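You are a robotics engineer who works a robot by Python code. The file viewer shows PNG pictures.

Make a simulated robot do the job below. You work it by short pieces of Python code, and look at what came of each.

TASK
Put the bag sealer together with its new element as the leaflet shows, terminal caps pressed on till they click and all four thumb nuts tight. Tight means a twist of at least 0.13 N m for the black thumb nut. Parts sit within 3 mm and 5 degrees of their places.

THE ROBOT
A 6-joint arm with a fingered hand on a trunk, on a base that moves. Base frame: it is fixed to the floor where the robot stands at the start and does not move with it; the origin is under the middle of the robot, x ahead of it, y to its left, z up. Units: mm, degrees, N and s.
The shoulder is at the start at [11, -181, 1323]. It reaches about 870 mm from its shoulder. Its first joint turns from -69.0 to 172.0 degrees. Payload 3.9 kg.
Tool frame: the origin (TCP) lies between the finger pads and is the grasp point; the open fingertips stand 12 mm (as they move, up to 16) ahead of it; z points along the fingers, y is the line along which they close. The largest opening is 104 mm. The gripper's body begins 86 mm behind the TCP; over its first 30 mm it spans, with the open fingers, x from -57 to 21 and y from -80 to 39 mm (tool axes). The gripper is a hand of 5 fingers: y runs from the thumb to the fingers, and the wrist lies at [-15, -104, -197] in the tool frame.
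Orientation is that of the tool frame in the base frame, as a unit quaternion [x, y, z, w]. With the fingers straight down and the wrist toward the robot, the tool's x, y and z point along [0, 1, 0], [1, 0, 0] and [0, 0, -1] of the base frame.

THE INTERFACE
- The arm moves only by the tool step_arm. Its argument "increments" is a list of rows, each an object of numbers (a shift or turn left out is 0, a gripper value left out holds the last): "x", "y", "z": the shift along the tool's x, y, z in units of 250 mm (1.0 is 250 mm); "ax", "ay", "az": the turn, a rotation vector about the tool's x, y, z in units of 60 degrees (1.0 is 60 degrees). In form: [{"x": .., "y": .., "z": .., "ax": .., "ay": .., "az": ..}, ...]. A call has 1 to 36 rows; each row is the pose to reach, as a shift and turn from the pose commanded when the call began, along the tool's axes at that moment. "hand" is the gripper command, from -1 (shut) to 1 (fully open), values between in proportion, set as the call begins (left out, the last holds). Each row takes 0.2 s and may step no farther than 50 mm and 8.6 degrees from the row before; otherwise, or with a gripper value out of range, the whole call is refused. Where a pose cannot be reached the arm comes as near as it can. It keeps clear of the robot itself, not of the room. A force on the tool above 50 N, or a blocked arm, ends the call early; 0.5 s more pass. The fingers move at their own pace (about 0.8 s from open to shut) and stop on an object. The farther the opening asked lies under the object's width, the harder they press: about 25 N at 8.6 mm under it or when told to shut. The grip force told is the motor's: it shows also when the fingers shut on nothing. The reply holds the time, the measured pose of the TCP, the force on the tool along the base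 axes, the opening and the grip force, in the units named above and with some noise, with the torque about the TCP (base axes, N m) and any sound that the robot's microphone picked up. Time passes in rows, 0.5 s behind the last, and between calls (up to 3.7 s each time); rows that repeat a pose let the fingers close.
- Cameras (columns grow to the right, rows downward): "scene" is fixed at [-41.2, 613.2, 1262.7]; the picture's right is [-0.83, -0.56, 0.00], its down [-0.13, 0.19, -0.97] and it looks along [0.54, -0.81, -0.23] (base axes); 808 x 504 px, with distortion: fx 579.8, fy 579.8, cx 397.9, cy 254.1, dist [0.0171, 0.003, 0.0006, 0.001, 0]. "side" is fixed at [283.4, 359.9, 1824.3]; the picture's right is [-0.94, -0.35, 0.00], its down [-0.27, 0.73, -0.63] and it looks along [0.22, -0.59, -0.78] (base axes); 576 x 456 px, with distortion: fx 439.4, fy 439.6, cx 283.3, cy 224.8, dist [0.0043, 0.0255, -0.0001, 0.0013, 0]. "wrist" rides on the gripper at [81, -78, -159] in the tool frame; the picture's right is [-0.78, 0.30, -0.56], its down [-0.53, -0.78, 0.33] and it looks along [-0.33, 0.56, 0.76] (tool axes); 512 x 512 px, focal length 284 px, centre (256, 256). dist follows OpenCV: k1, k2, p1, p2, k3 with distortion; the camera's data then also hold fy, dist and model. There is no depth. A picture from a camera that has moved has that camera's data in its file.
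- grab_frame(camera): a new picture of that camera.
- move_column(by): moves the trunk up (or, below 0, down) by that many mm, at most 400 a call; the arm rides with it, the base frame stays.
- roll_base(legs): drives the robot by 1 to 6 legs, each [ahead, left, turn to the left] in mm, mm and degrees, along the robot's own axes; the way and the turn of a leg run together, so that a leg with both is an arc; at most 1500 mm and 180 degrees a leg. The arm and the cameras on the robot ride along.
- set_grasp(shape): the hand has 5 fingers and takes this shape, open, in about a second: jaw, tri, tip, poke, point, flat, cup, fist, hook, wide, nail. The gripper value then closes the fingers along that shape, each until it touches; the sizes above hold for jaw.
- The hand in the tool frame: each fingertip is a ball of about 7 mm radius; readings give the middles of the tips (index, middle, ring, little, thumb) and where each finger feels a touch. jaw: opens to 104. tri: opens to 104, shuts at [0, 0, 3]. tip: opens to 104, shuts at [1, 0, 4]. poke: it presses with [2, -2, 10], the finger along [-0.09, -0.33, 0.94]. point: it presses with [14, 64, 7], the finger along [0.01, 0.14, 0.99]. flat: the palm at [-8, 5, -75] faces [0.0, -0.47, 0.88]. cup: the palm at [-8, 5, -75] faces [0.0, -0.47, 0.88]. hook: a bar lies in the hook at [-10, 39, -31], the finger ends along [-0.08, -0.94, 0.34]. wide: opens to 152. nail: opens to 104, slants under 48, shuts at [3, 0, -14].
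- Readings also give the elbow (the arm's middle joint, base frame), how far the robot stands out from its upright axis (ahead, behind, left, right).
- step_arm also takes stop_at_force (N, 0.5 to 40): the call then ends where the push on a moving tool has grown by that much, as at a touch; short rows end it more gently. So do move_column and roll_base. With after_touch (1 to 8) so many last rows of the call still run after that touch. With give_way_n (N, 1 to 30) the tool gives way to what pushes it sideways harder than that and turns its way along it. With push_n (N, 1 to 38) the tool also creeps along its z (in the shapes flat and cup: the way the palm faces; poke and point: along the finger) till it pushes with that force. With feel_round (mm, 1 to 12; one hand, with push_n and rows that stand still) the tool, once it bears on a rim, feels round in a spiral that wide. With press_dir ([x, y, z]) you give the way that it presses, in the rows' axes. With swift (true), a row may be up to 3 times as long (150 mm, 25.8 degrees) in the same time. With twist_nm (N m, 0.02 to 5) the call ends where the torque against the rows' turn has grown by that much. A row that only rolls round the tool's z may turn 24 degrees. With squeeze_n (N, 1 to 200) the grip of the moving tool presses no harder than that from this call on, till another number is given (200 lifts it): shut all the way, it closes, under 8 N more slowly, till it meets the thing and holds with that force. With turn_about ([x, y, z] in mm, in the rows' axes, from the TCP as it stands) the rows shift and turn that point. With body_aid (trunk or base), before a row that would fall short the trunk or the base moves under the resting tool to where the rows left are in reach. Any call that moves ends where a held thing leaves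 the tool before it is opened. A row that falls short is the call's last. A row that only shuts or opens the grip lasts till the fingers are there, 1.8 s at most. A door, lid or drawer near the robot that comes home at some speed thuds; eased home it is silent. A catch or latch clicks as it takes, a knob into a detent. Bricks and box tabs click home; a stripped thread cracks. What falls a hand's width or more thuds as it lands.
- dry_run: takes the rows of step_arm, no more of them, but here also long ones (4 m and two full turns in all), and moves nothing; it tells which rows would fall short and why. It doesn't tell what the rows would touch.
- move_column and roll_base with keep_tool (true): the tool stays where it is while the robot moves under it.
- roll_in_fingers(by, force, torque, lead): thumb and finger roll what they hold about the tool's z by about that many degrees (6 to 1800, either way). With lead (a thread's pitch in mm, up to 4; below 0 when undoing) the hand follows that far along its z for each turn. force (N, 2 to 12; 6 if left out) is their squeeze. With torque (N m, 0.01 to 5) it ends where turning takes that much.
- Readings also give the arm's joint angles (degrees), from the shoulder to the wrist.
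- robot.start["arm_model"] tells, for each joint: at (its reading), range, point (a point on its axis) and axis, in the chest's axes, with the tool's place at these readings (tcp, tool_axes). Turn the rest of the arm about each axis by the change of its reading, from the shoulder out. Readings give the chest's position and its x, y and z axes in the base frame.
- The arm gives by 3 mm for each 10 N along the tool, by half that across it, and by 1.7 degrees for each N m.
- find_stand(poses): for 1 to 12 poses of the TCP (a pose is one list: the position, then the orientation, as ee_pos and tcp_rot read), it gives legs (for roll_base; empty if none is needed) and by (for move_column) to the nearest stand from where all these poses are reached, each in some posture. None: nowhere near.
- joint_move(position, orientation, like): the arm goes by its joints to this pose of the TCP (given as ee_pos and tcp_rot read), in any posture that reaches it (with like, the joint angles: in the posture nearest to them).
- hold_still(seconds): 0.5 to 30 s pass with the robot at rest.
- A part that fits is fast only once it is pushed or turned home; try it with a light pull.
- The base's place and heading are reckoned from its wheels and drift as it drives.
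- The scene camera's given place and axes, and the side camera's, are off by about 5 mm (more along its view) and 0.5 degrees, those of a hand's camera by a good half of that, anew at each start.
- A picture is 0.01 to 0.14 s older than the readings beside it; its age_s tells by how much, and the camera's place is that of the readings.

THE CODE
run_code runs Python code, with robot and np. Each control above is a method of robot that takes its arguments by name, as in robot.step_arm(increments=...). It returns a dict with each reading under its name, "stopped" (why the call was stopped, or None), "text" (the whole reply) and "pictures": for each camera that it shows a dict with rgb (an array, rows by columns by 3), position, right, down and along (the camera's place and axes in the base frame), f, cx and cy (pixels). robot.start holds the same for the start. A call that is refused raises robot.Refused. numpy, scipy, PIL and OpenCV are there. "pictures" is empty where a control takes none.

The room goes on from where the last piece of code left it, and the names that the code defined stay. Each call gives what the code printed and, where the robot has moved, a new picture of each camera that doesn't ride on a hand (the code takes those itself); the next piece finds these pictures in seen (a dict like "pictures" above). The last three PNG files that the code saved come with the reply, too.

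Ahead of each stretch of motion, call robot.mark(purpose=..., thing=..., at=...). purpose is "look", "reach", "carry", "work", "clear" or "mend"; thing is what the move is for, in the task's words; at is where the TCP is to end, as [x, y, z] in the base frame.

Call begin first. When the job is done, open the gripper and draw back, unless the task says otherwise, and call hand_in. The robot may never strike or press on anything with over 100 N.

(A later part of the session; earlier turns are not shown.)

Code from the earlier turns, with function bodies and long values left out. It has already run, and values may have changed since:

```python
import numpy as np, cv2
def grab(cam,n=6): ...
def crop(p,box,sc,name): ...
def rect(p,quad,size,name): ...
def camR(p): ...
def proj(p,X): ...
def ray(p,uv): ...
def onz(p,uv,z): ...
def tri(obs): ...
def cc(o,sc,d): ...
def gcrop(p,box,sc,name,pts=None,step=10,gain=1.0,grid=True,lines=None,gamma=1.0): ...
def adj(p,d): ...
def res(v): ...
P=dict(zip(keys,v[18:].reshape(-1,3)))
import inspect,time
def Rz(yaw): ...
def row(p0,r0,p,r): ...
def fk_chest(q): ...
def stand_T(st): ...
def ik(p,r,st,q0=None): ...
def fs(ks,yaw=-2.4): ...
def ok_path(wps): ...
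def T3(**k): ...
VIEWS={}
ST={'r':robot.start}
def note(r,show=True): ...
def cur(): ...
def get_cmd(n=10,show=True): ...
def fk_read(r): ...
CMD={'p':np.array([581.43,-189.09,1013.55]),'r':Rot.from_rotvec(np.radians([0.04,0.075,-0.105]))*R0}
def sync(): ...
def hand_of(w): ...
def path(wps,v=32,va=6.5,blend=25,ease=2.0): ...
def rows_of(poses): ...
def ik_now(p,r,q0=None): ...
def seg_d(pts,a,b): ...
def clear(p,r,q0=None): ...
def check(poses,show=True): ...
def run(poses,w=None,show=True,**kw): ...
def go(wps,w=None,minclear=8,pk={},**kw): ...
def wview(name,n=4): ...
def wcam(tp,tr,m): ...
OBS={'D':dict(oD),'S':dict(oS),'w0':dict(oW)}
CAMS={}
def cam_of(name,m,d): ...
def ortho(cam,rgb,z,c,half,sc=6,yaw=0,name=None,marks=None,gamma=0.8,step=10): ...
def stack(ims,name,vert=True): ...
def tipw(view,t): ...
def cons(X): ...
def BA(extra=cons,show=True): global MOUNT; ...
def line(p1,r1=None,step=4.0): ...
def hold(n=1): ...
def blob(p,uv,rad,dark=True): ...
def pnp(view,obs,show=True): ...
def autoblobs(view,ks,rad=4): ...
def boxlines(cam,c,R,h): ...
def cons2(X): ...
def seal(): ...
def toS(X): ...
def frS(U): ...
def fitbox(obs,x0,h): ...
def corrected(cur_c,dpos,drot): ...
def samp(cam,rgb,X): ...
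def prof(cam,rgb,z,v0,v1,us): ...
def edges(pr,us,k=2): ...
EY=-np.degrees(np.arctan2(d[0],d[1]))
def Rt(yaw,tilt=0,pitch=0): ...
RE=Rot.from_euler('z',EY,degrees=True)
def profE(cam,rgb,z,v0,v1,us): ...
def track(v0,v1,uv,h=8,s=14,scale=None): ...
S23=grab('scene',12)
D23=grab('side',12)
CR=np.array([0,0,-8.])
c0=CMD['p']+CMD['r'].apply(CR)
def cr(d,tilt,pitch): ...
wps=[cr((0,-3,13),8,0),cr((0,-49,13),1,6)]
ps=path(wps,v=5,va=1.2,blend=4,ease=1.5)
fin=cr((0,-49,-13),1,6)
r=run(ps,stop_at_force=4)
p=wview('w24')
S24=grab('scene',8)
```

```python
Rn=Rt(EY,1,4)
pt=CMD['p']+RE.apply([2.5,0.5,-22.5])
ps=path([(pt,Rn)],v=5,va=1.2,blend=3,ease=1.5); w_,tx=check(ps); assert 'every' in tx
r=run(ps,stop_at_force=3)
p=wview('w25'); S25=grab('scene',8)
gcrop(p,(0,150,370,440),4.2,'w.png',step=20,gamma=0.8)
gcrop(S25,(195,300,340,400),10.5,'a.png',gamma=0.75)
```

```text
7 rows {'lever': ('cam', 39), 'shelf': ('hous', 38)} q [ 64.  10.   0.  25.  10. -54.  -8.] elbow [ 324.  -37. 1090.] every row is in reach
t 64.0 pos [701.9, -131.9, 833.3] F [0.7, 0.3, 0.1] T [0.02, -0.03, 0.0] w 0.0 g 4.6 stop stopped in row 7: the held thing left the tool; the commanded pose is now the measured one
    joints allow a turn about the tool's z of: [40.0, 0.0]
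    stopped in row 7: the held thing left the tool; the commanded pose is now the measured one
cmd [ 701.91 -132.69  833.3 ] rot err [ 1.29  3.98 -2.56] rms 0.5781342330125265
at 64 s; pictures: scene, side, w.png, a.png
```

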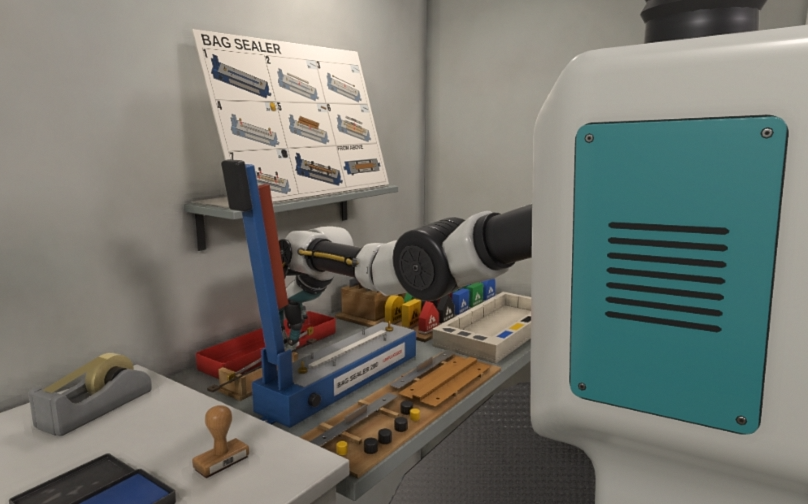

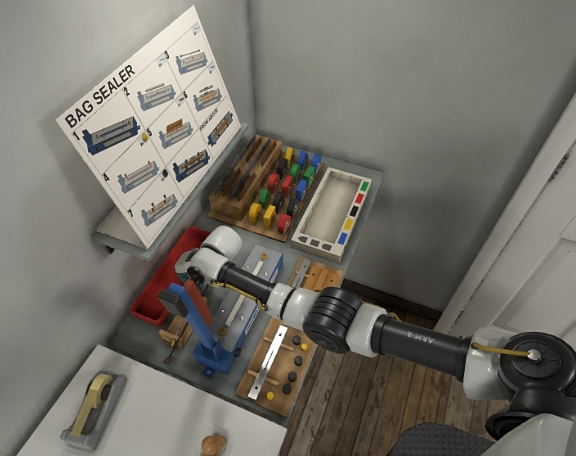

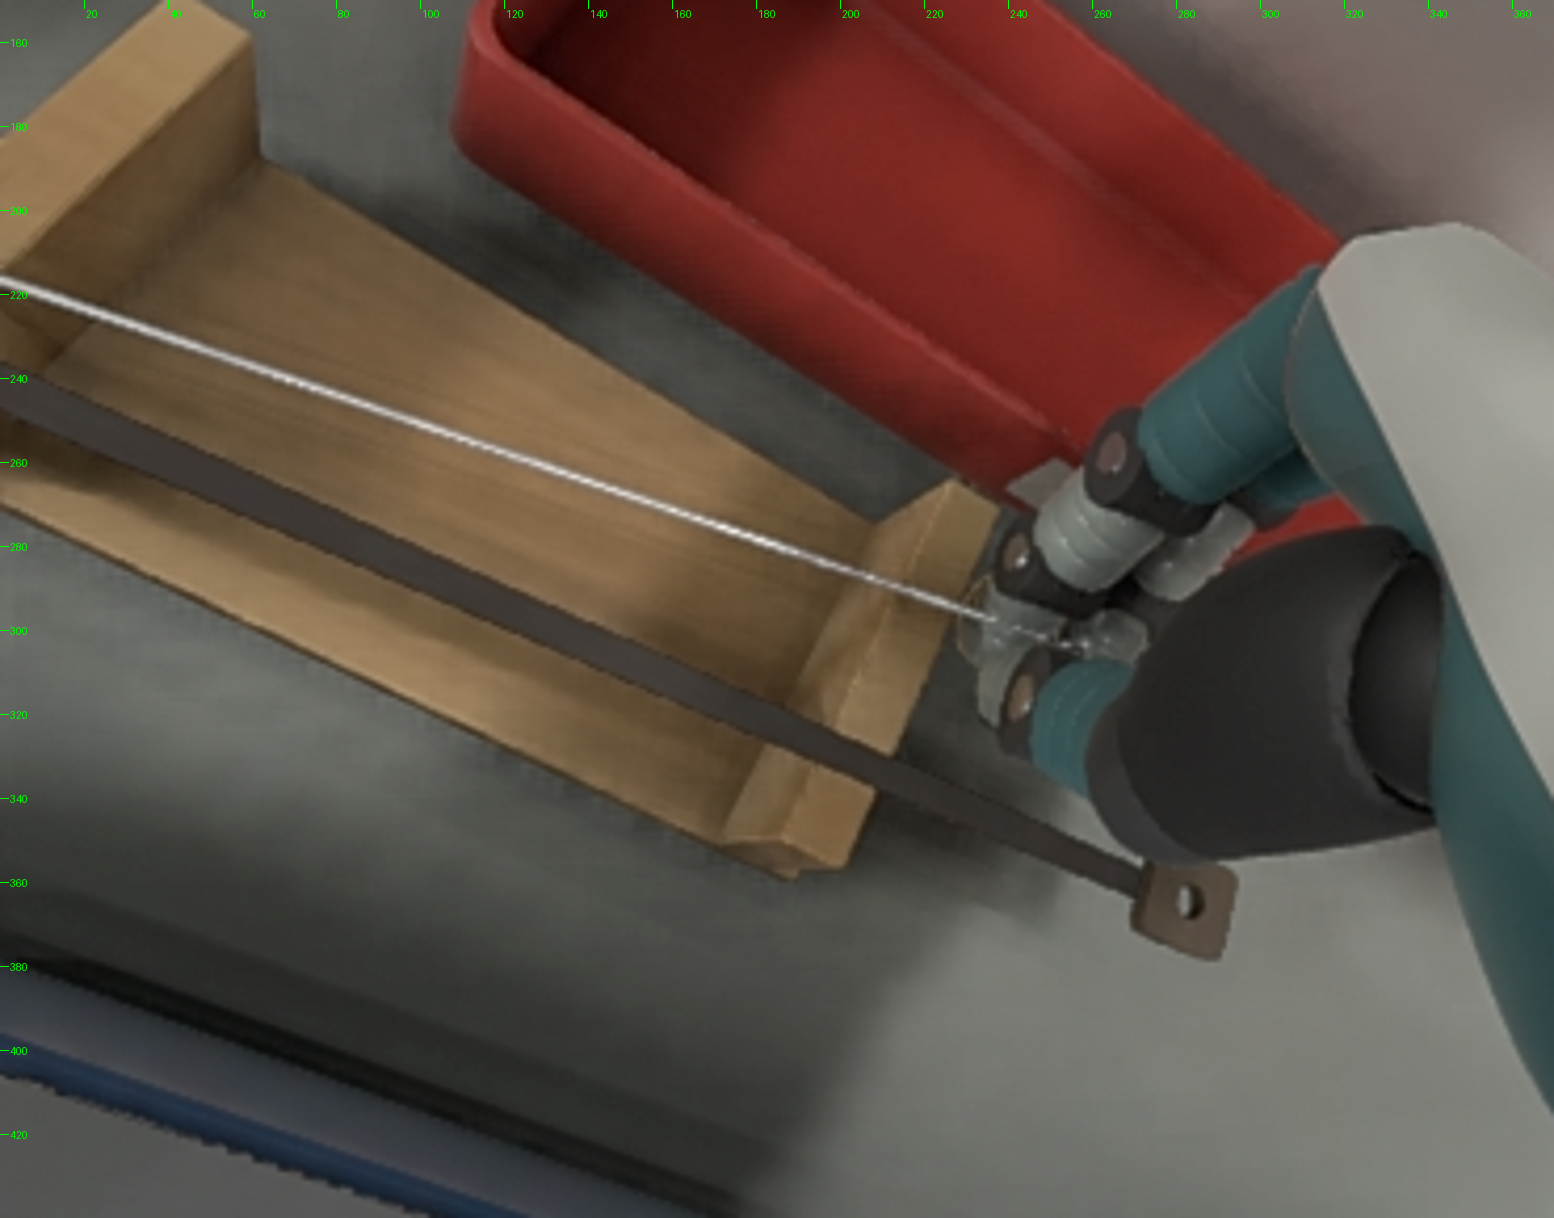

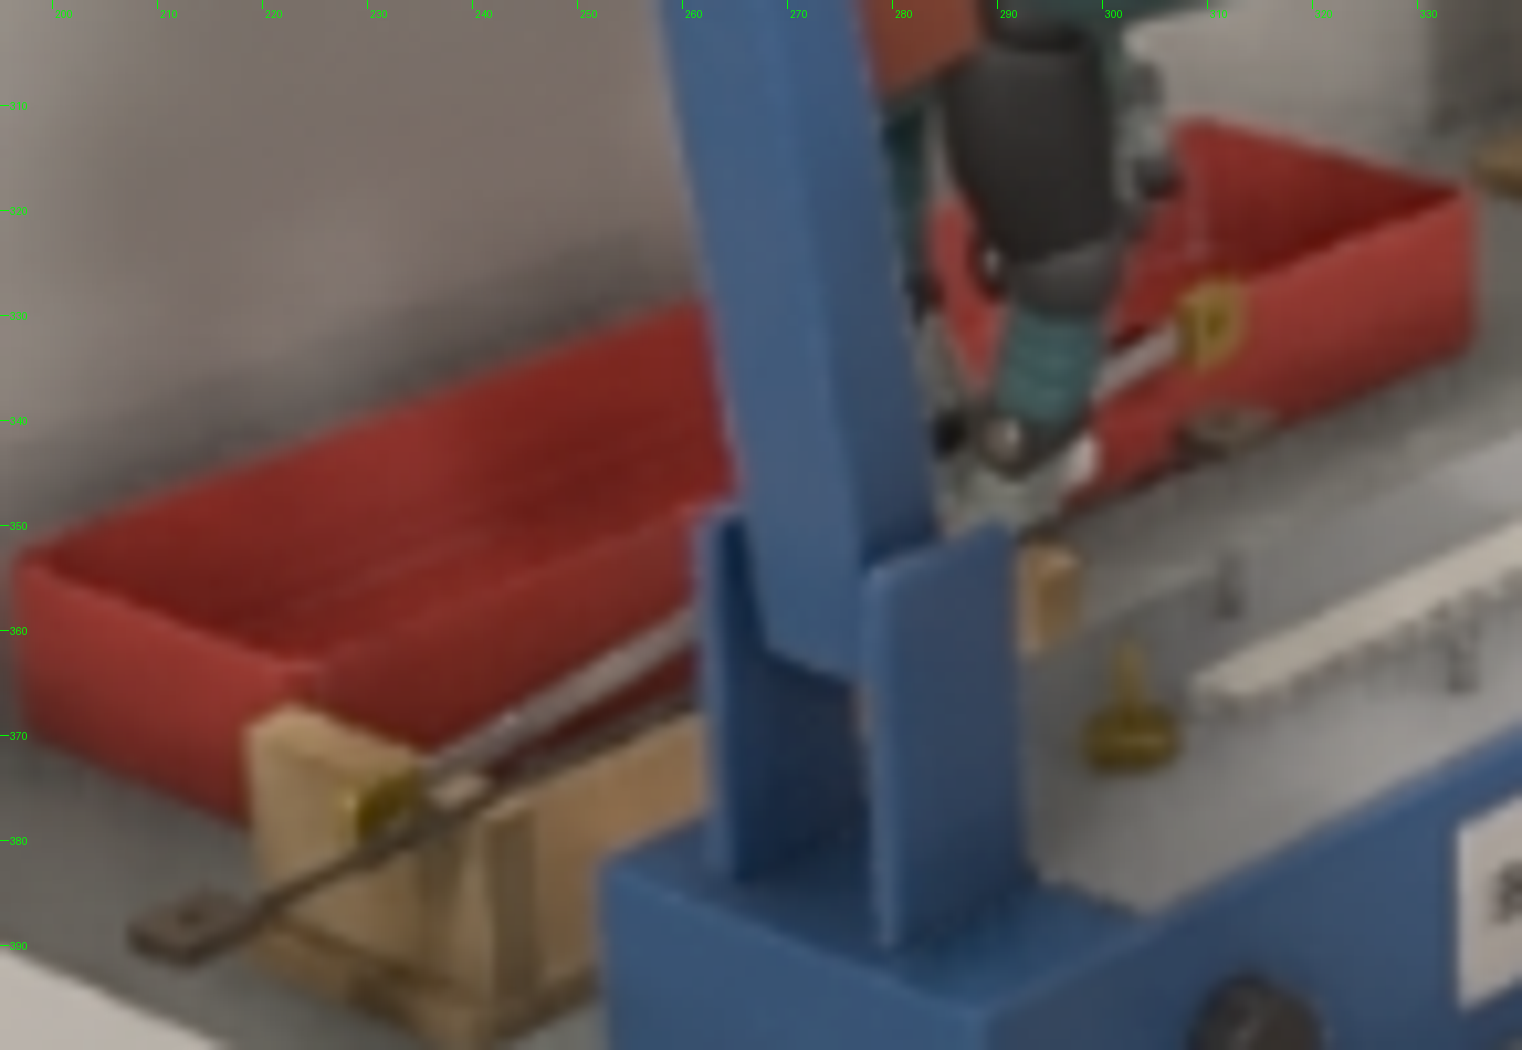

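```python
robot.mark(purpose='mend',thing='new element',at=list(CMD['p']+[0,0,11.7]))
r=run(path([(CMD['p']+[0,0,11.7],CMD['r'])],v=4,ease=1))
p=wview('w26'); a=gcrop(p,(150,240,330,380),7,'a.png',step=20,gamma=0.8)
print(r['fingertips'])
S26=grab('scene',8); gcrop(S26,(215,305,330,390),12,'b.png',gamma=0.75)
```

```text
t 65.2 pos [703.9, -131.7, 843.7] F [0.0, 0.3, -1.3] T [0.03, 0.02, -0.01] w 0.0 g 4.9 stop None
    joints allow a turn about the tool's z of: [40.0, -10.0]
[[8.3, 1.7, 4.7], [-8.6, 3.4, 3.1], [-25.2, -5.2, -64.4], [-36.8, -5.2, -68.4], [-0.6, -4.1, 1.8]]
at 65 s; pictures: scene, side, a.png, b.png
```

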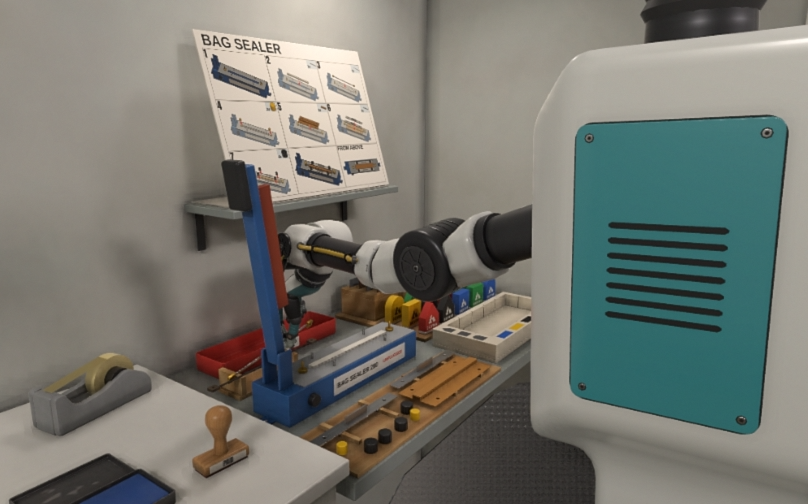

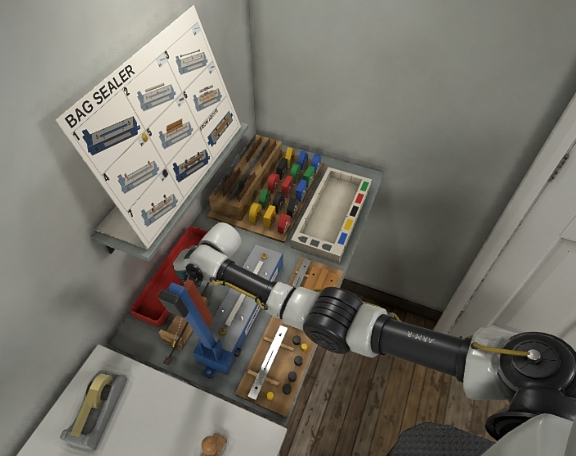

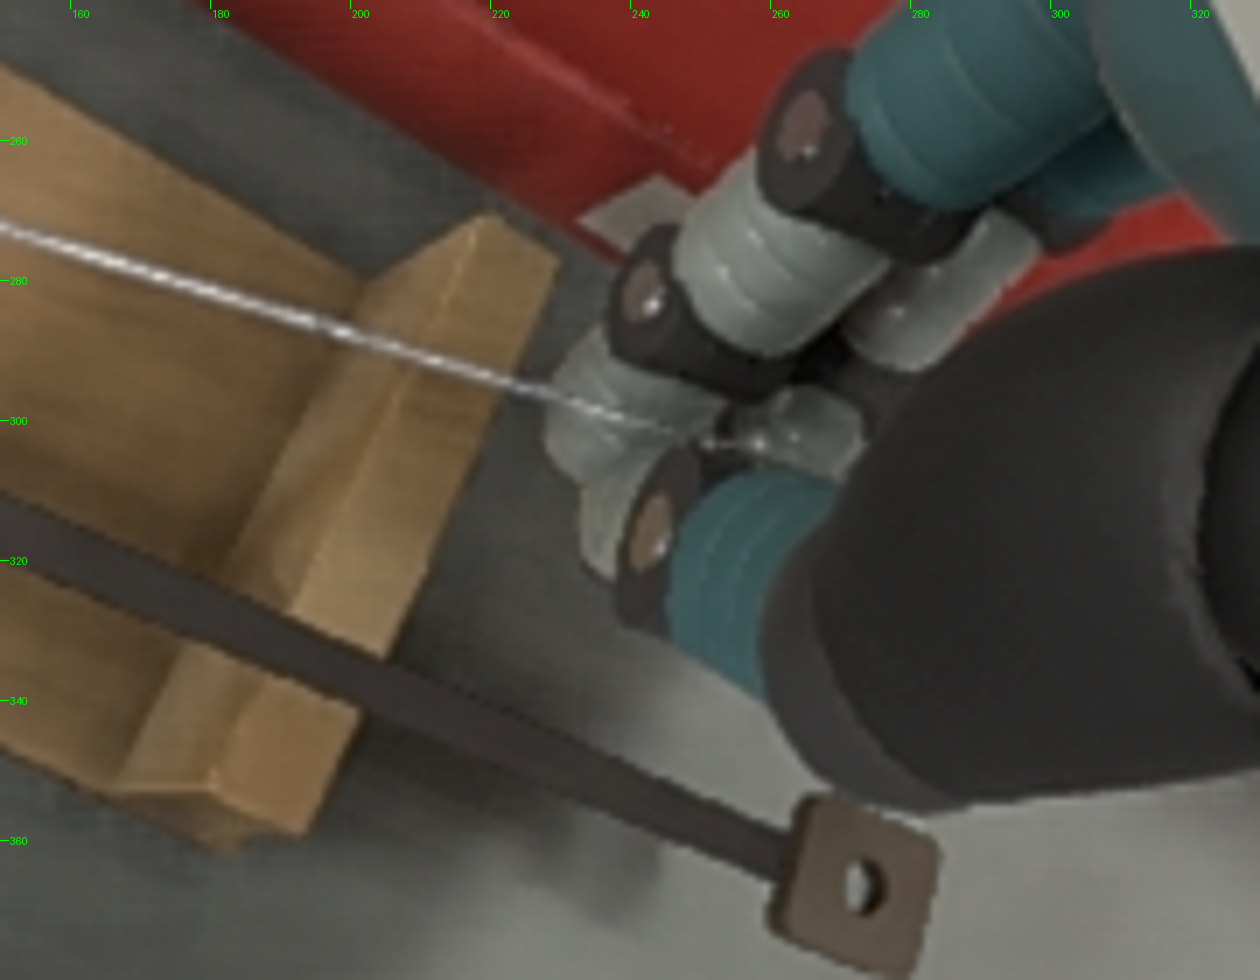

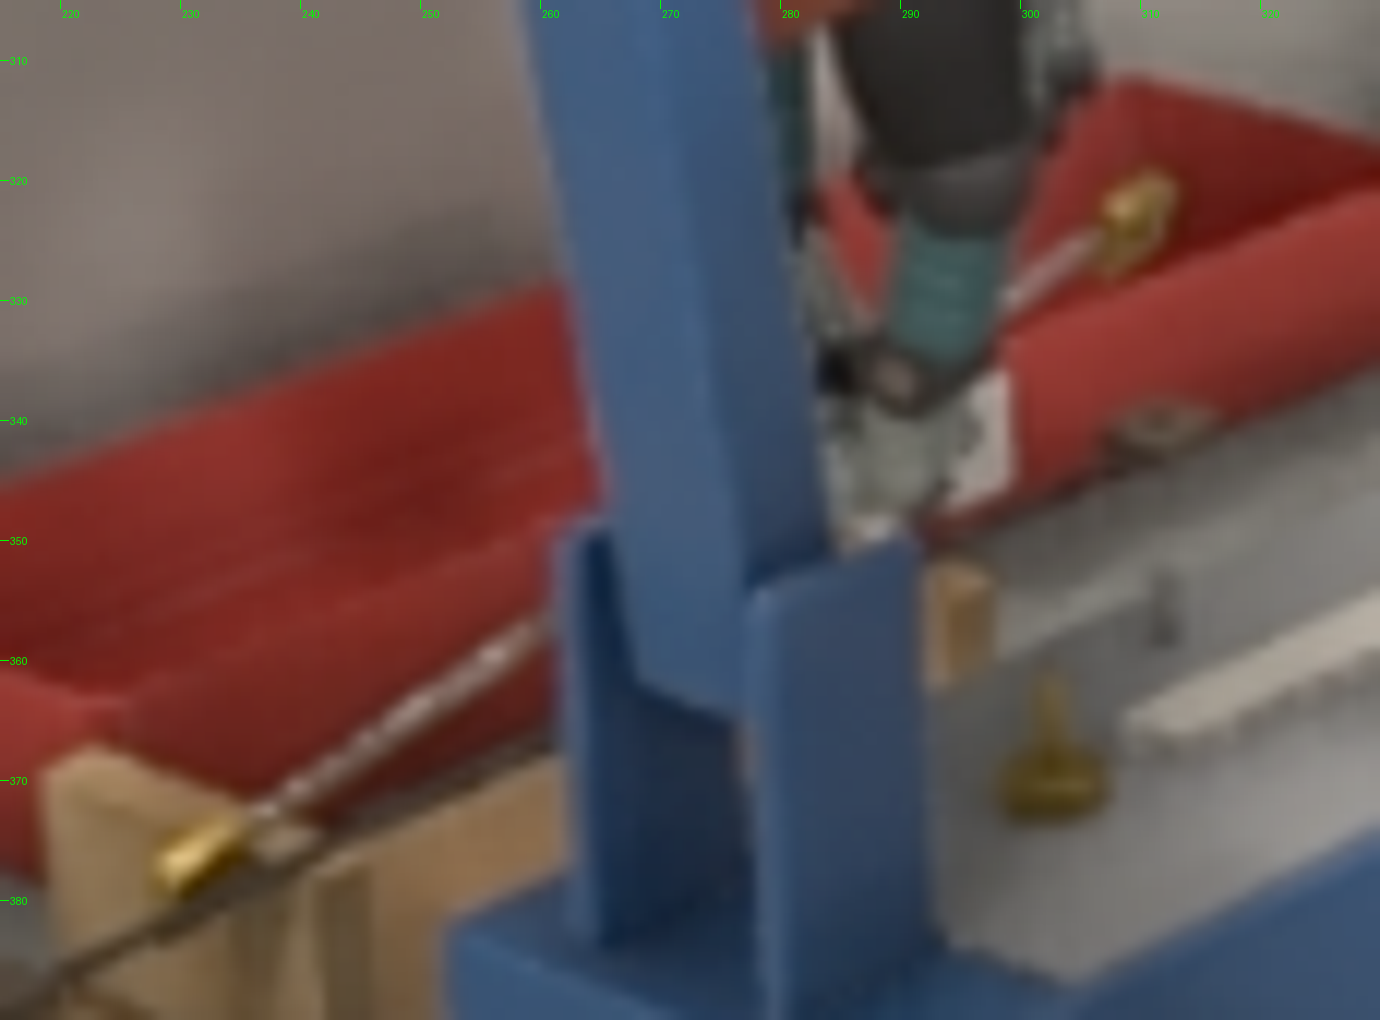

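```python
r=run(hold(1),w=3.1); print(r['fingertips'])
p=wview('w27'); a=gcrop(p,(0,150,370,400),4.2,'a.png',step=20,gamma=0.8)
gcrop(p,(200,260,290,340),14,'w.png',gamma=0.75)
S27=grab('scene',8); gcrop(S27,(205,305,330,395),12,'b.png',gamma=0.75)
```

```text
t 66.2 pos [703.8, -131.9, 843.6] F [-0.1, 0.2, 0.5] T [0.0, -0.01, -0.01] w 5.2 g 0.0 stop None
    mean force: [-0.01, -0.18, -0.23]
    joints allow a turn about the tool's z of: [40.0, -10.0]
[[7.7, 8.8, 3.4], [-8.7, 9.6, 3.9], [-24.8, -6.7, -56.0], [-36.6, -8.0, -61.9], [-0.5, -9.4, 3.2]]
at 66 s; pictures: scene, side, a.png, w.png, b.png
```

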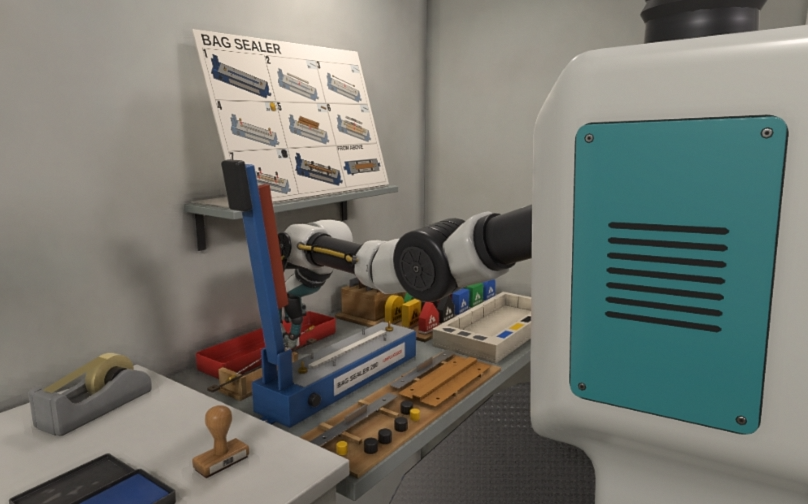

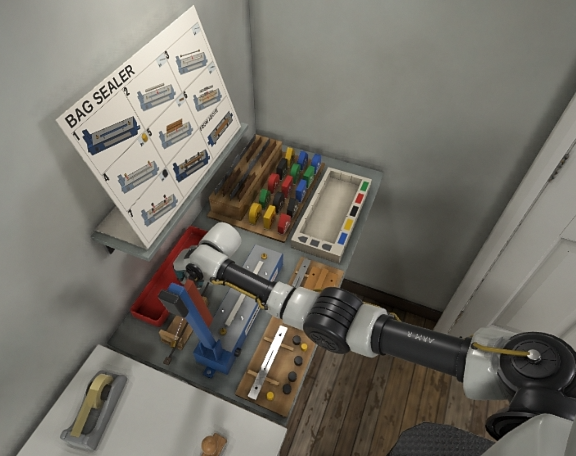

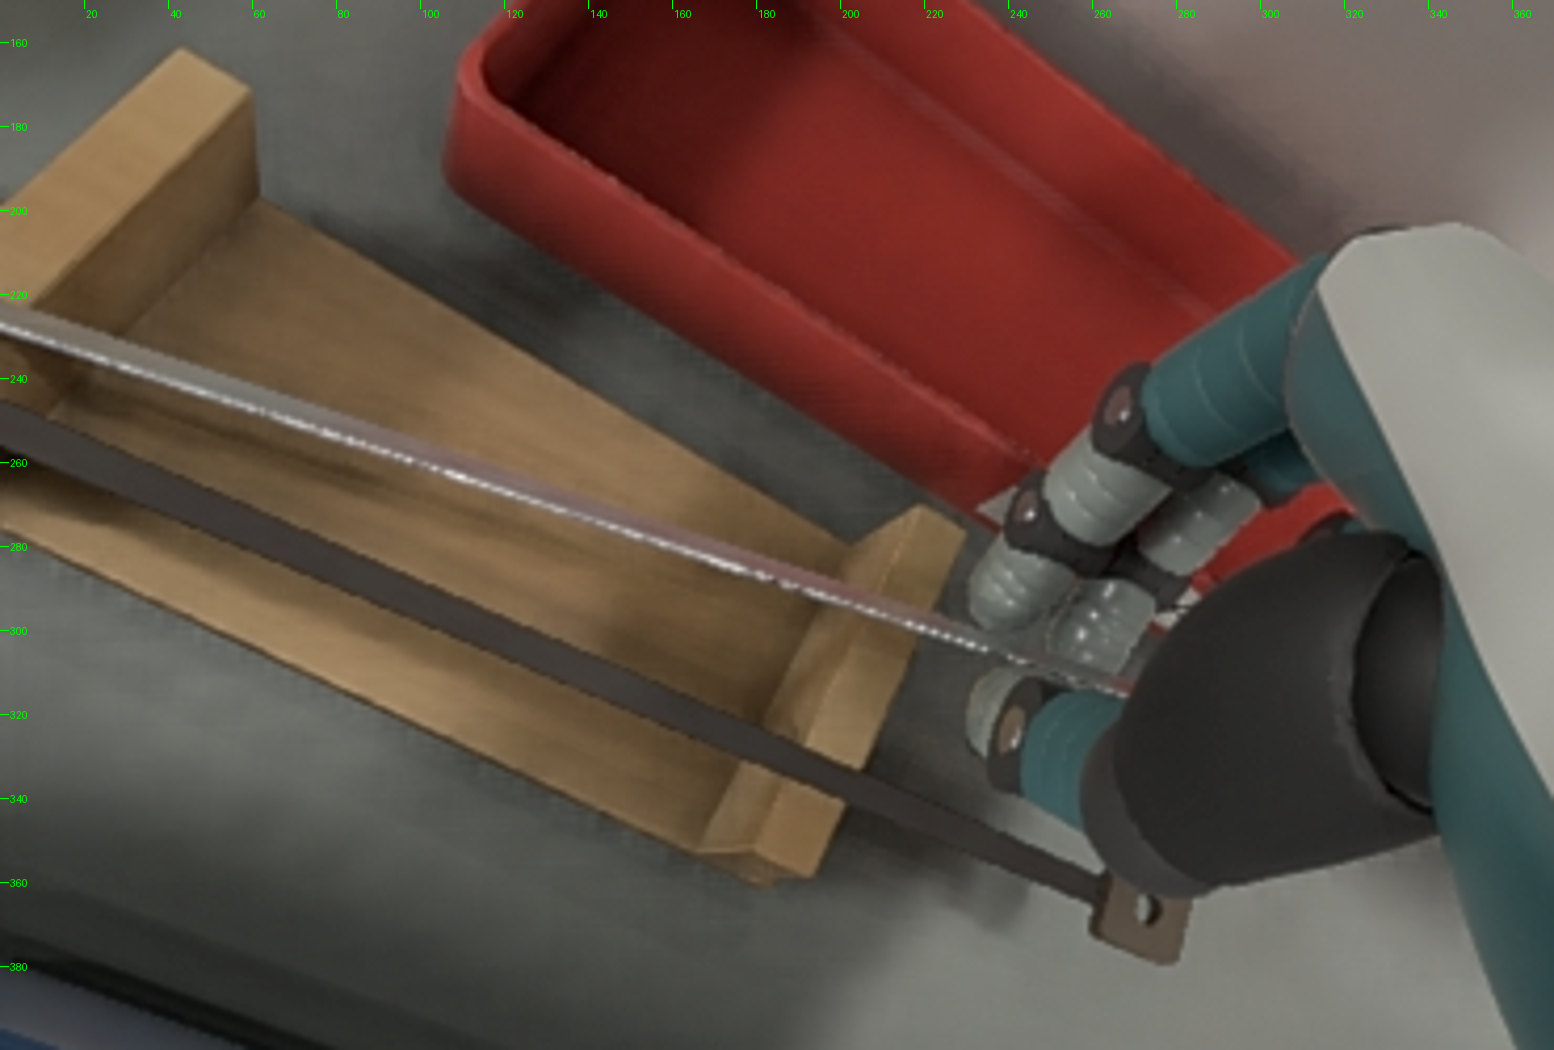

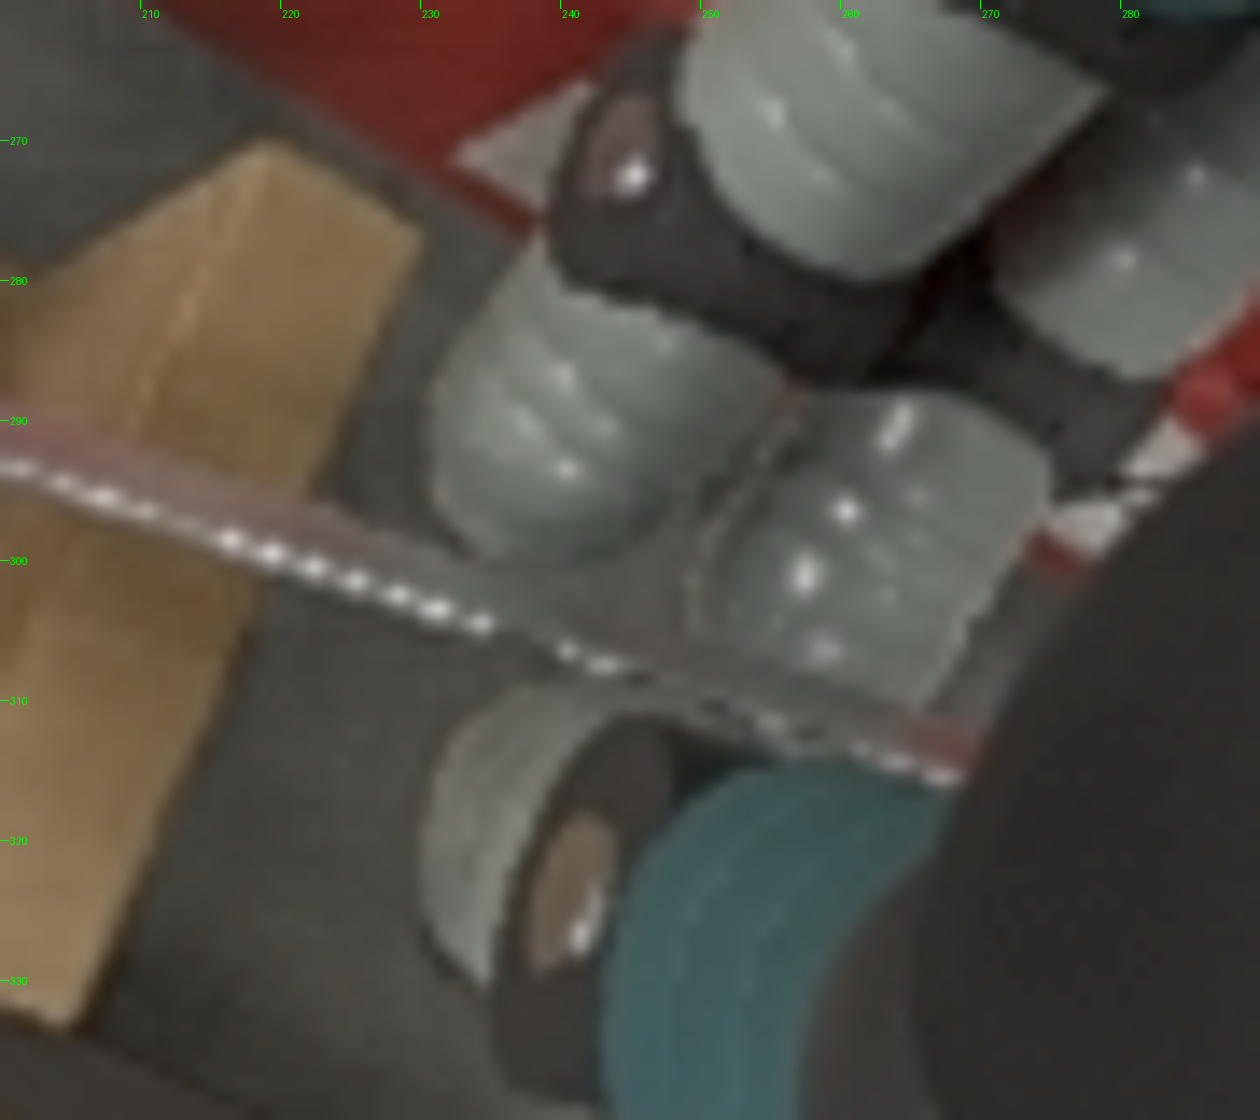

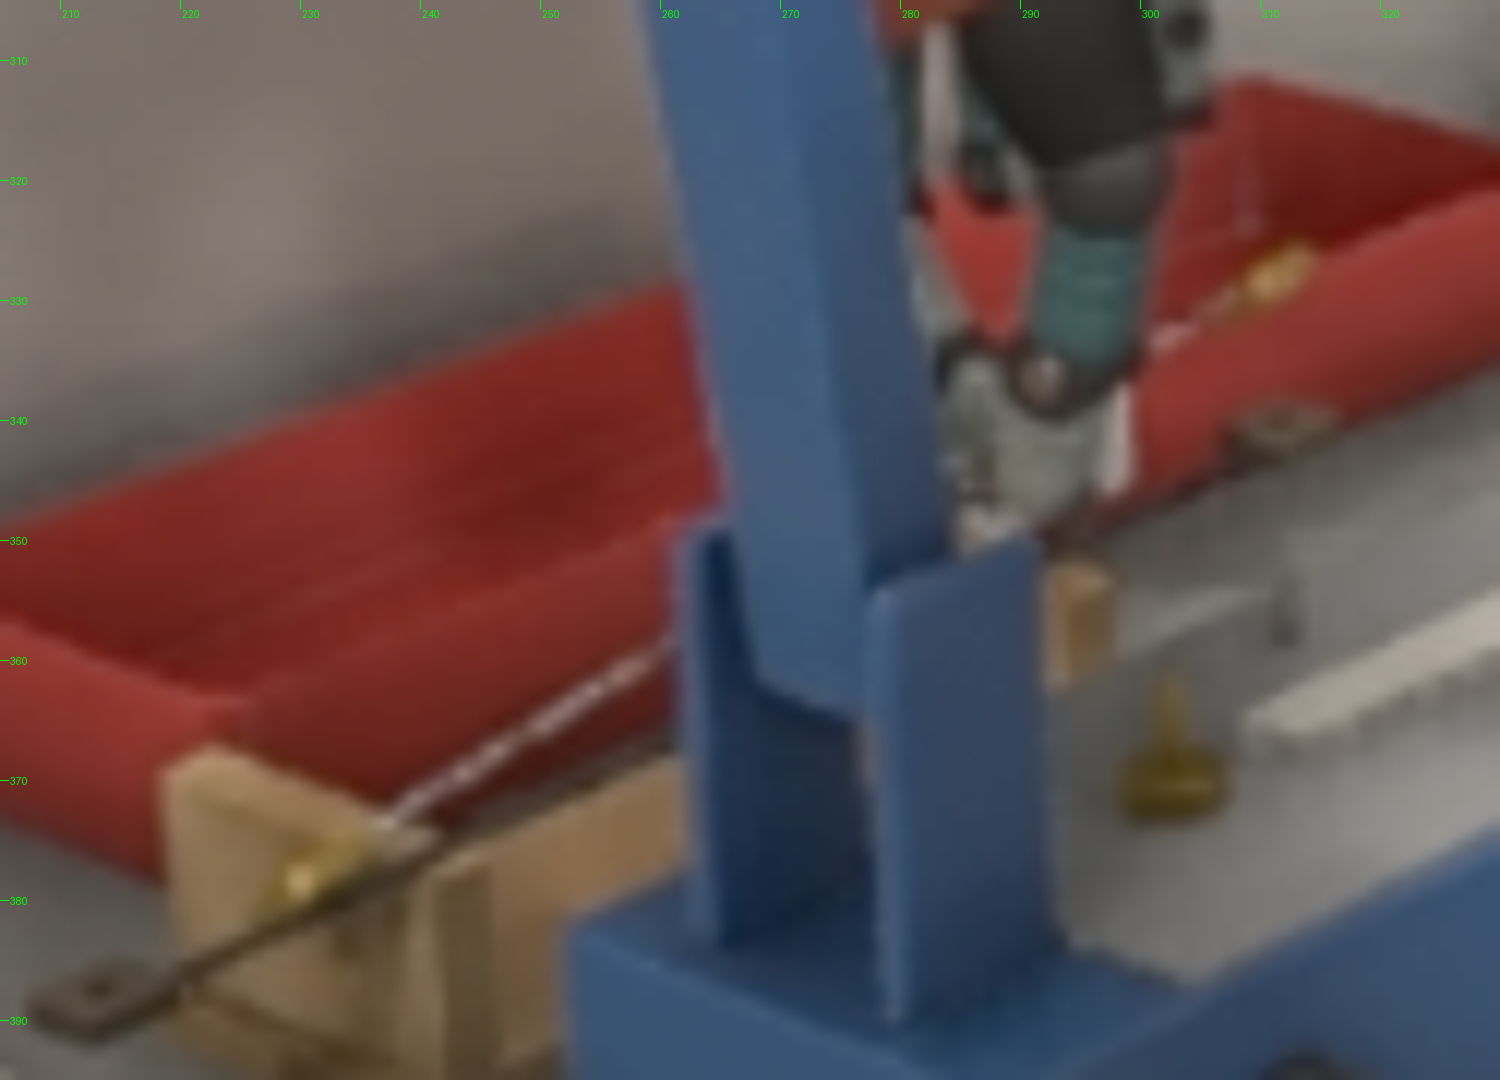

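```python
PN=np.array([0,-0.8,3.4])
pc=CMD['p']+CMD['r'].apply(PN); print(pc)
Rn=Rt(EY+5,0,-18)
pt=np.array([pc[0]-0.5,pc[1]-1,840.8])-Rn.apply(PN)
robot.mark(purpose='mend',thing='new element',at=list(pt))
ps=hold(1)+path([(pt,Rn)],v=10,va=5,ease=1); w_,tx=check(ps); assert 'every' in tx
r=run(ps,w=11); print(r['fingertips'])
p=wview('w28'); a=gcrop(p,(0,100,400,420),3.9,'a.png',step=20,gamma=0.8)
S28=grab('scene',8); gcrop(S28,(205,305,330,395),12,'b.png',gamma=0.75)
```

```text
[ 700.88 -132.57  841.67]
7 rows {'lever': ('cam', 26), 'shelf': ('hous', 45)} q [ 41.  13.   0.  62.  21. -46. -12.] elbow [245. -55. 983.] every row is in reach
t 68.8 pos [700.8, -134.2, 844.2] F [-0.1, -0.1, -0.9] T [0.02, 0.02, -0.02] w 12.8 g 0.0 stop None
    joints allow a turn about the tool's z of: [90.0, -40.0]
[[8.0, 13.1, 4.1], [-9.0, 13.2, 4.0], [-24.8, -6.7, -56.0], [-36.6, -8.0, -61.9], [-0.1, -12.6, 1.5]]
at 69 s; pictures: scene, side, a.png, b.png
```

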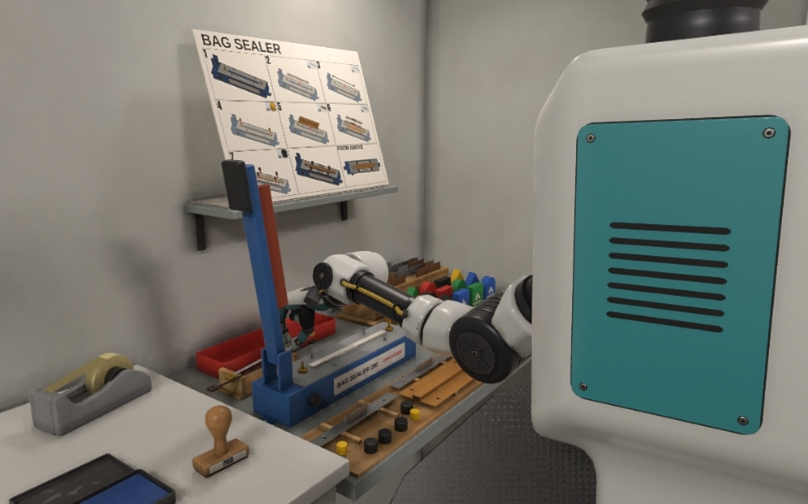

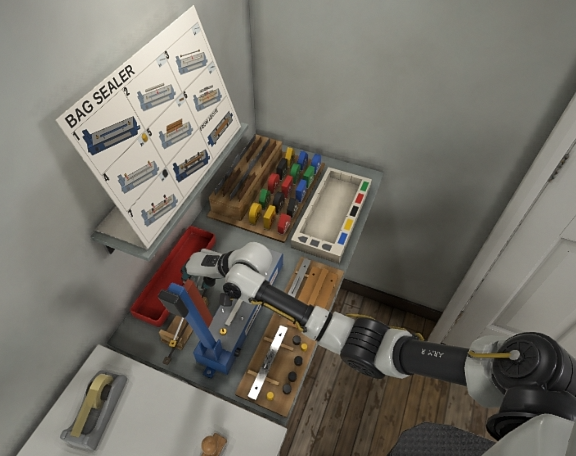

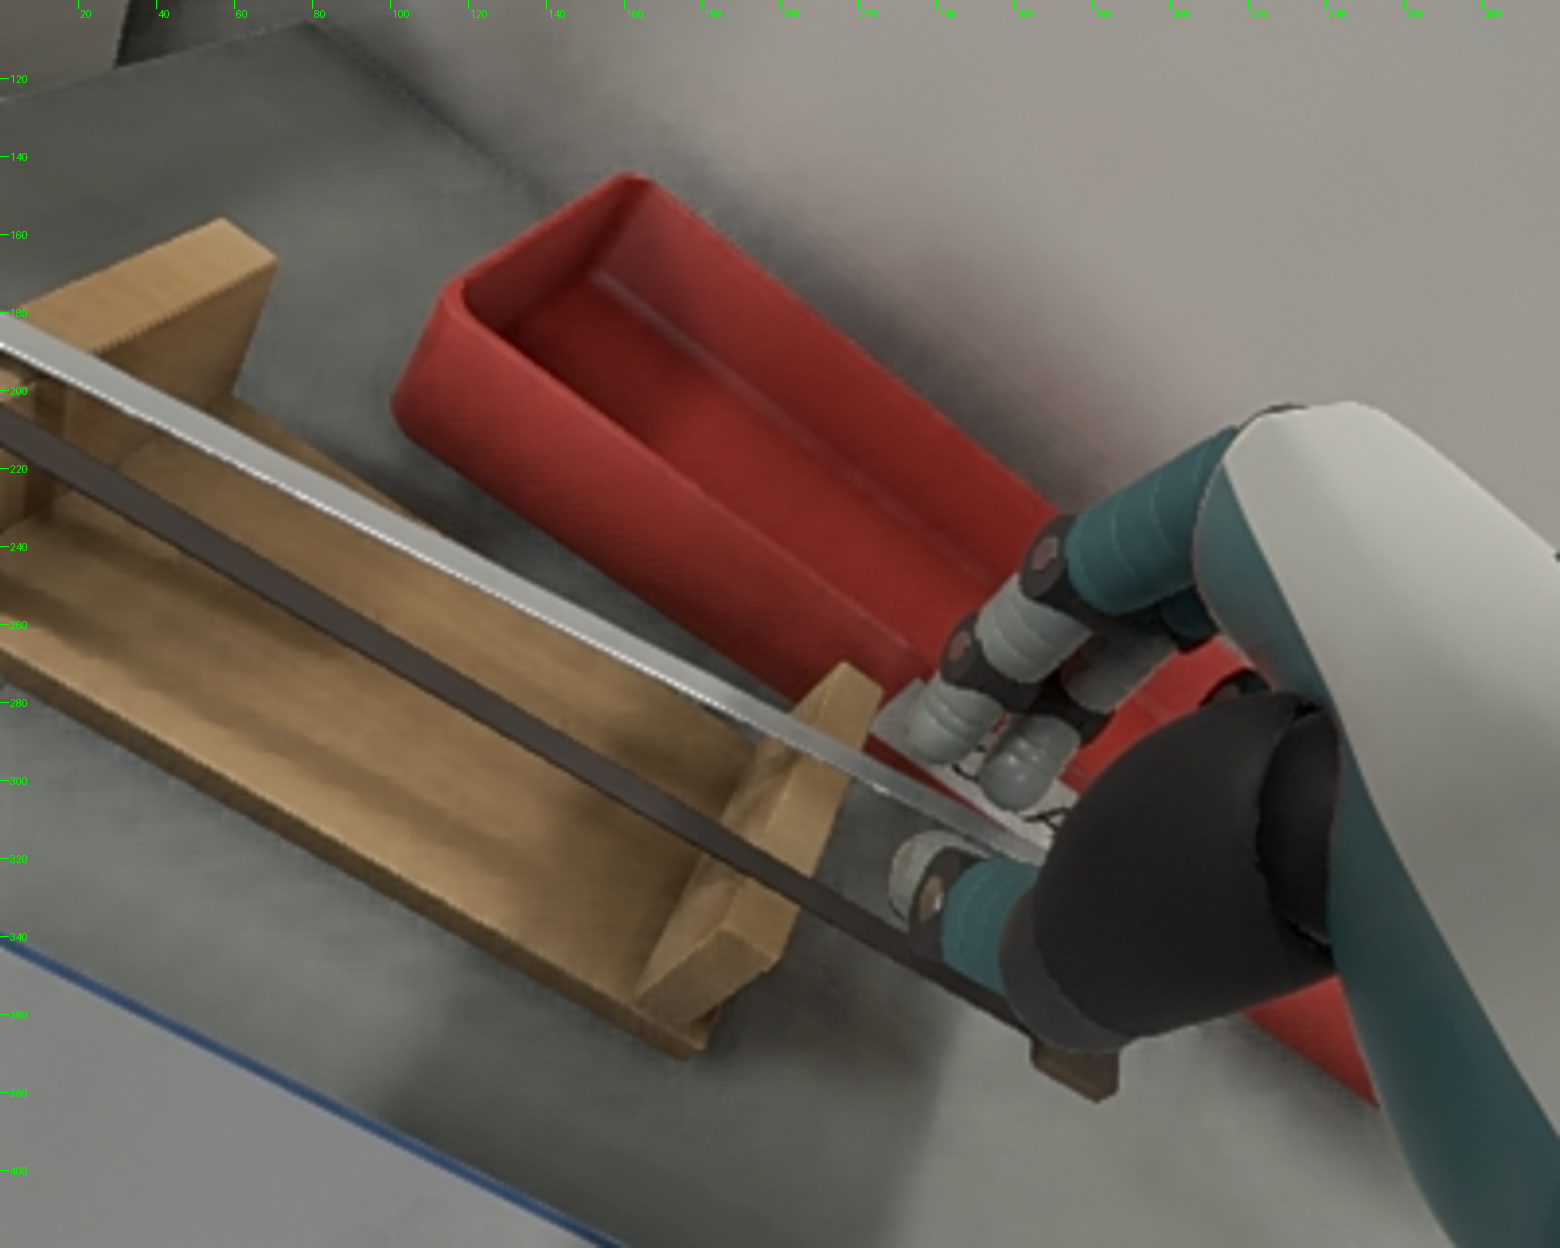

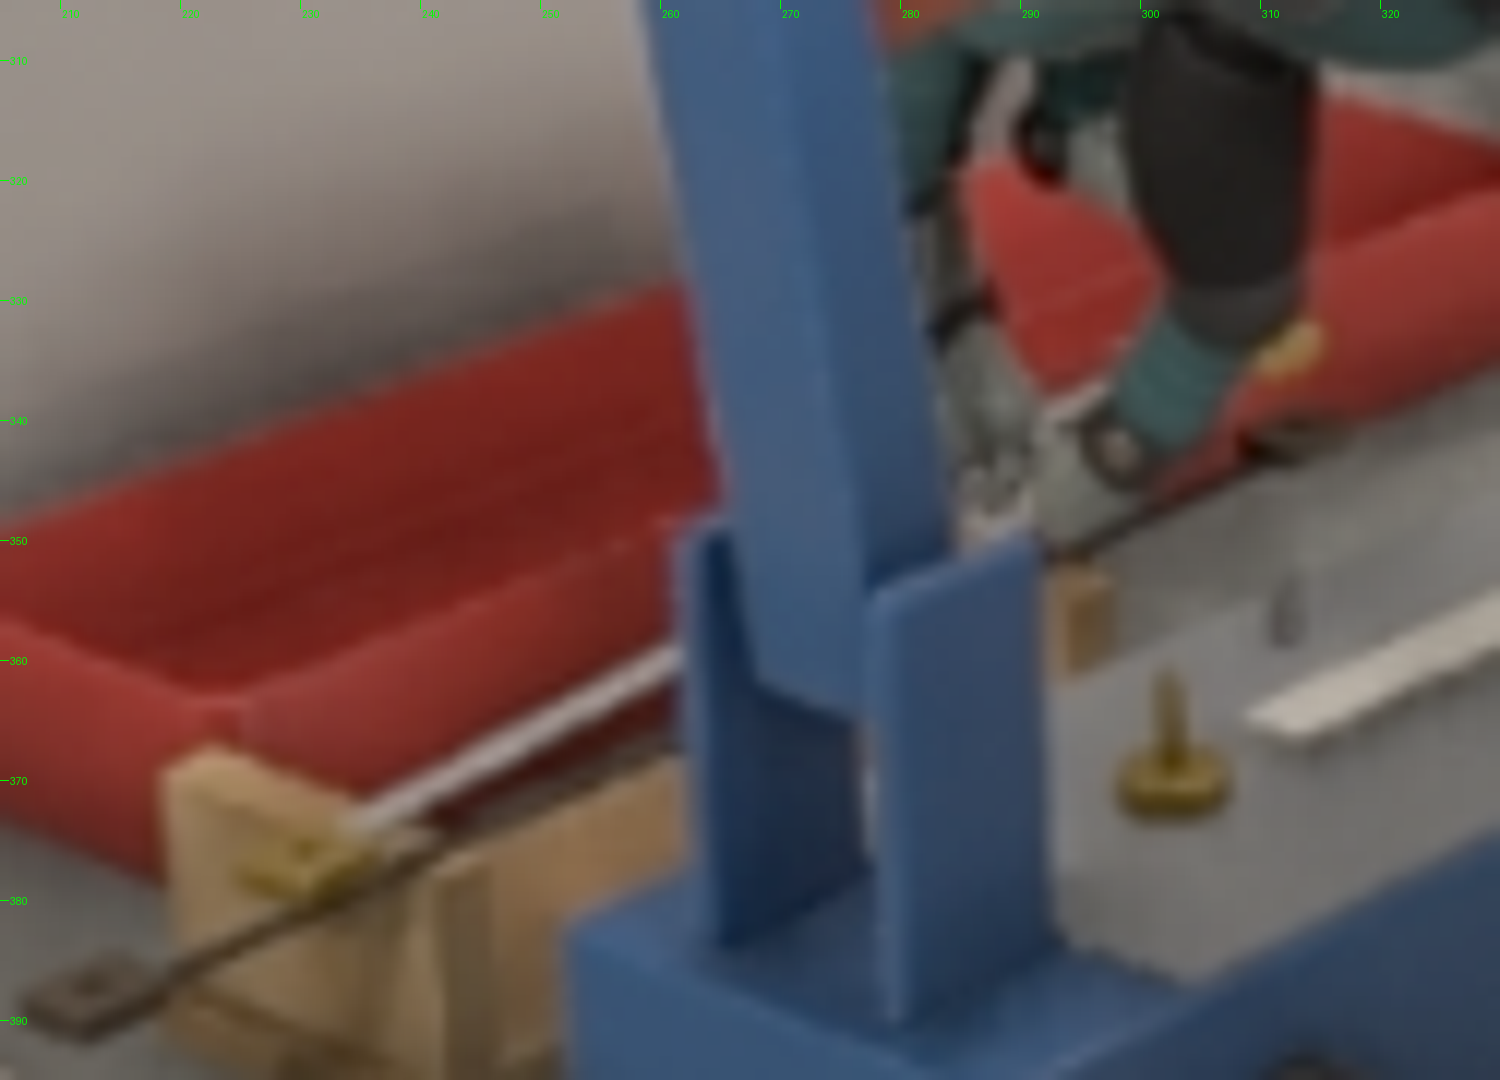

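```python
def addo(v,o,sc,d): OBS.setdefault(v,{}).update(cc(o,sc,d))
addo('w18',(0,100),3.4,dict(rNB1=(404,450),rNB2=(444,474),rNF1=(205,710),rNF2=(262,727),rFF1=(808,972),rFF2=(850,987)))
addo('w19',(0,150),4.4,dict(rNB1=(534,316),rNB2=(594,350),rNF1=(261,661),rNF2=(340,697),rFF1=(1096,1035),rFF2=(1155,1060)))
addo('w22',(0,150),4.4,dict(rNB1=(543,291),rNB2=(602,323),rNF1=(274,632),rNF2=(353,666),rFF1=(1103,1010),rFF2=(1160,1033)))
addo('w24',(0,150),4.4,dict(rNB1=(204,71),rNB2=(275,114),rFB1=(940,522),rFB2=(985,552),rFF1=(768,864),rFF2=(824,894)))
addo('w27',(0,150),4.2,dict(rNB1=(181,45),rNB2=(252,90),rFB1=(918,503),rFB2=(967,533),rFF1=(755,849),rFF2=(812,877)))
addo('w28',(0,100),3.9,dict(rNB1=(223,217),rNB2=(279,258),rFB1=(845,660),rFB2=(884,690),rFF1=(728,926),rFF2=(775,958)))
addo('w16',(160,120),11,dict(rFB1=(526,358),rFB2=(618,433),rFF1=(213,830),rFF2=(320,903)))
OBS.pop('w21',None)
def cons3(X):
    r=cons2(X); z=np.array([X[k][2] for k in X if k[0]=='r']); return r+list((z-z.mean())/0.25)
t=time.time(); keys=BA(cons3); print(time.time()-t)
for k in keys:
    if k[0] in 'ret': print(k,P[k])
c28=CAMS['w28']; zr=np.mean([P[k][2] for k in keys if k[0]=='r']); print('support top',zr)
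A=onz(c28,(0,100+330/3.9),zr+0.5); B=onz(c28,(960/3.9,100+813/3.9),zr+0.5); print(A,B,-np.degrees(np.arctan2(*(A-B)[:2])))
print([tipw('w28',t) for t in ST['r']['fingertips']], tipw('w28',PN))
```

```text
mount [-0.29 -2.33 -6.74 -0.13 -0.14 -0.16]
tips [[-0.3, -0.9], [0.2, -0.2], [-0.4, 0.0], [0.4, -0.0], [-0.4, 0.7]] [[0.4, -0.2], [0.7, -0.6], [0.3, -0.8], [-0.5, 0.6]]
D [-0.25 -3.9   0.23  0.29  0.38 -0.02] {'slNB': [-0.7, 0.2]}
S [-3.78  2.18  0.77  0.15  0.16 -0.12] {}
w0 [ 0.41 -2.27 -1.06 -0.11 -0.1   0.01] {'slNB': [-0.8, -0.2]}
w3 [ 0.31 -0.11 -0.54 -0.08 -0.07  0.02] {'stFF': [0.1, -1.1]}
w4 [ 1.56  1.32  0.94  0.1  -0.12  0.11] {}
w7 [-0.02 -0.47 -0.45  0.03 -0.02 -0.12] {}
w8 [-0.8   0.01 -0.66  0.   -0.    0.07] {}
w10 [-0.03 -0.44  1.06 -0.01 -0.15 -0.17] {}
w11 [ 0.33  0.21  0.13 -0.11 -0.05 -0.06] {}
w13 [-0.64  0.28  0.14 -0.01  0.04  0.09] {}
w14 [ 0.18 -1.38 -0.01  0.03  0.23  0.04] {}
w15 [-1.29  0.74 -0.    0.05  0.13  0.01] {}
w16 [ 0.24  1.27 -0.02  0.06  0.27  0.02] {'rFF2': [0.7, -0.0]}
w17 [ 0.65  0.45  0.41  0.03 -0.03 -0.  ] {}
w18 [-0.34 -0.65 -0.56  0.08  0.01  0.07] {'rNF1': [0.1, -1.5]}
w19 [-0.86  0.1   0.04 -0.03 -0.03  0.06] {'rFF2': [-0.7, 0.0]}
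w22 [-1.09 -0.44  0.36 -0.05  0.06  0.08] {}
w24 [ 0.27  0.16  0.28  0.03 -0.02 -0.12] {}
w27 [ 0.48  0.1  -0.46 -0.1  -0.02 -0.  ] {}
w28 [ 0.46 -0.65 -0.22  0.03  0.02 -0.16] {'rFF1': [-0.8, -0.1], 'rFF2': [1.2, 0.0]}
35.201945781707764
eF [ 700.4  -165.82  844.73]
eN [711.01  70.03 844.7 ]
rFB1 [ 718.   -104.01  840.71]
rFB2 [ 717.37 -113.49  840.63]
rFF1 [ 658.51 -101.74  840.49]
rFF2 [ 658.17 -111.17  840.61]
rNB1 [723.02  15.79 840.65]
rNB2 [722.51   6.35 840.58]
rNF1 [663.44  18.26 840.62]
rNF2 [663.29   8.59 840.61]
tA [573.44 -33.18 861.13]
tAtop [573.39 -33.16 874.31]
tB [ 563.14 -268.88  860.8 ]
tBtop [ 563.11 -268.89  874.48]
support top 840.6130389116854
[681.33  15.34 841.11] [ 701.11 -134.71  841.11] 7.508154278211843
[array([ 713.95, -125.7 ,  844.21]), array([ 714.69, -142.69,  844.33]), array([ 677.89, -159.98,  895.25]), array([ 675.3 , -171.9 ,  900.45]), array([ 689.04, -134.79,  838.75])] [ 700.84 -134.23  840.58]
at 69 s; pictures: none, as the robot has not moved
```

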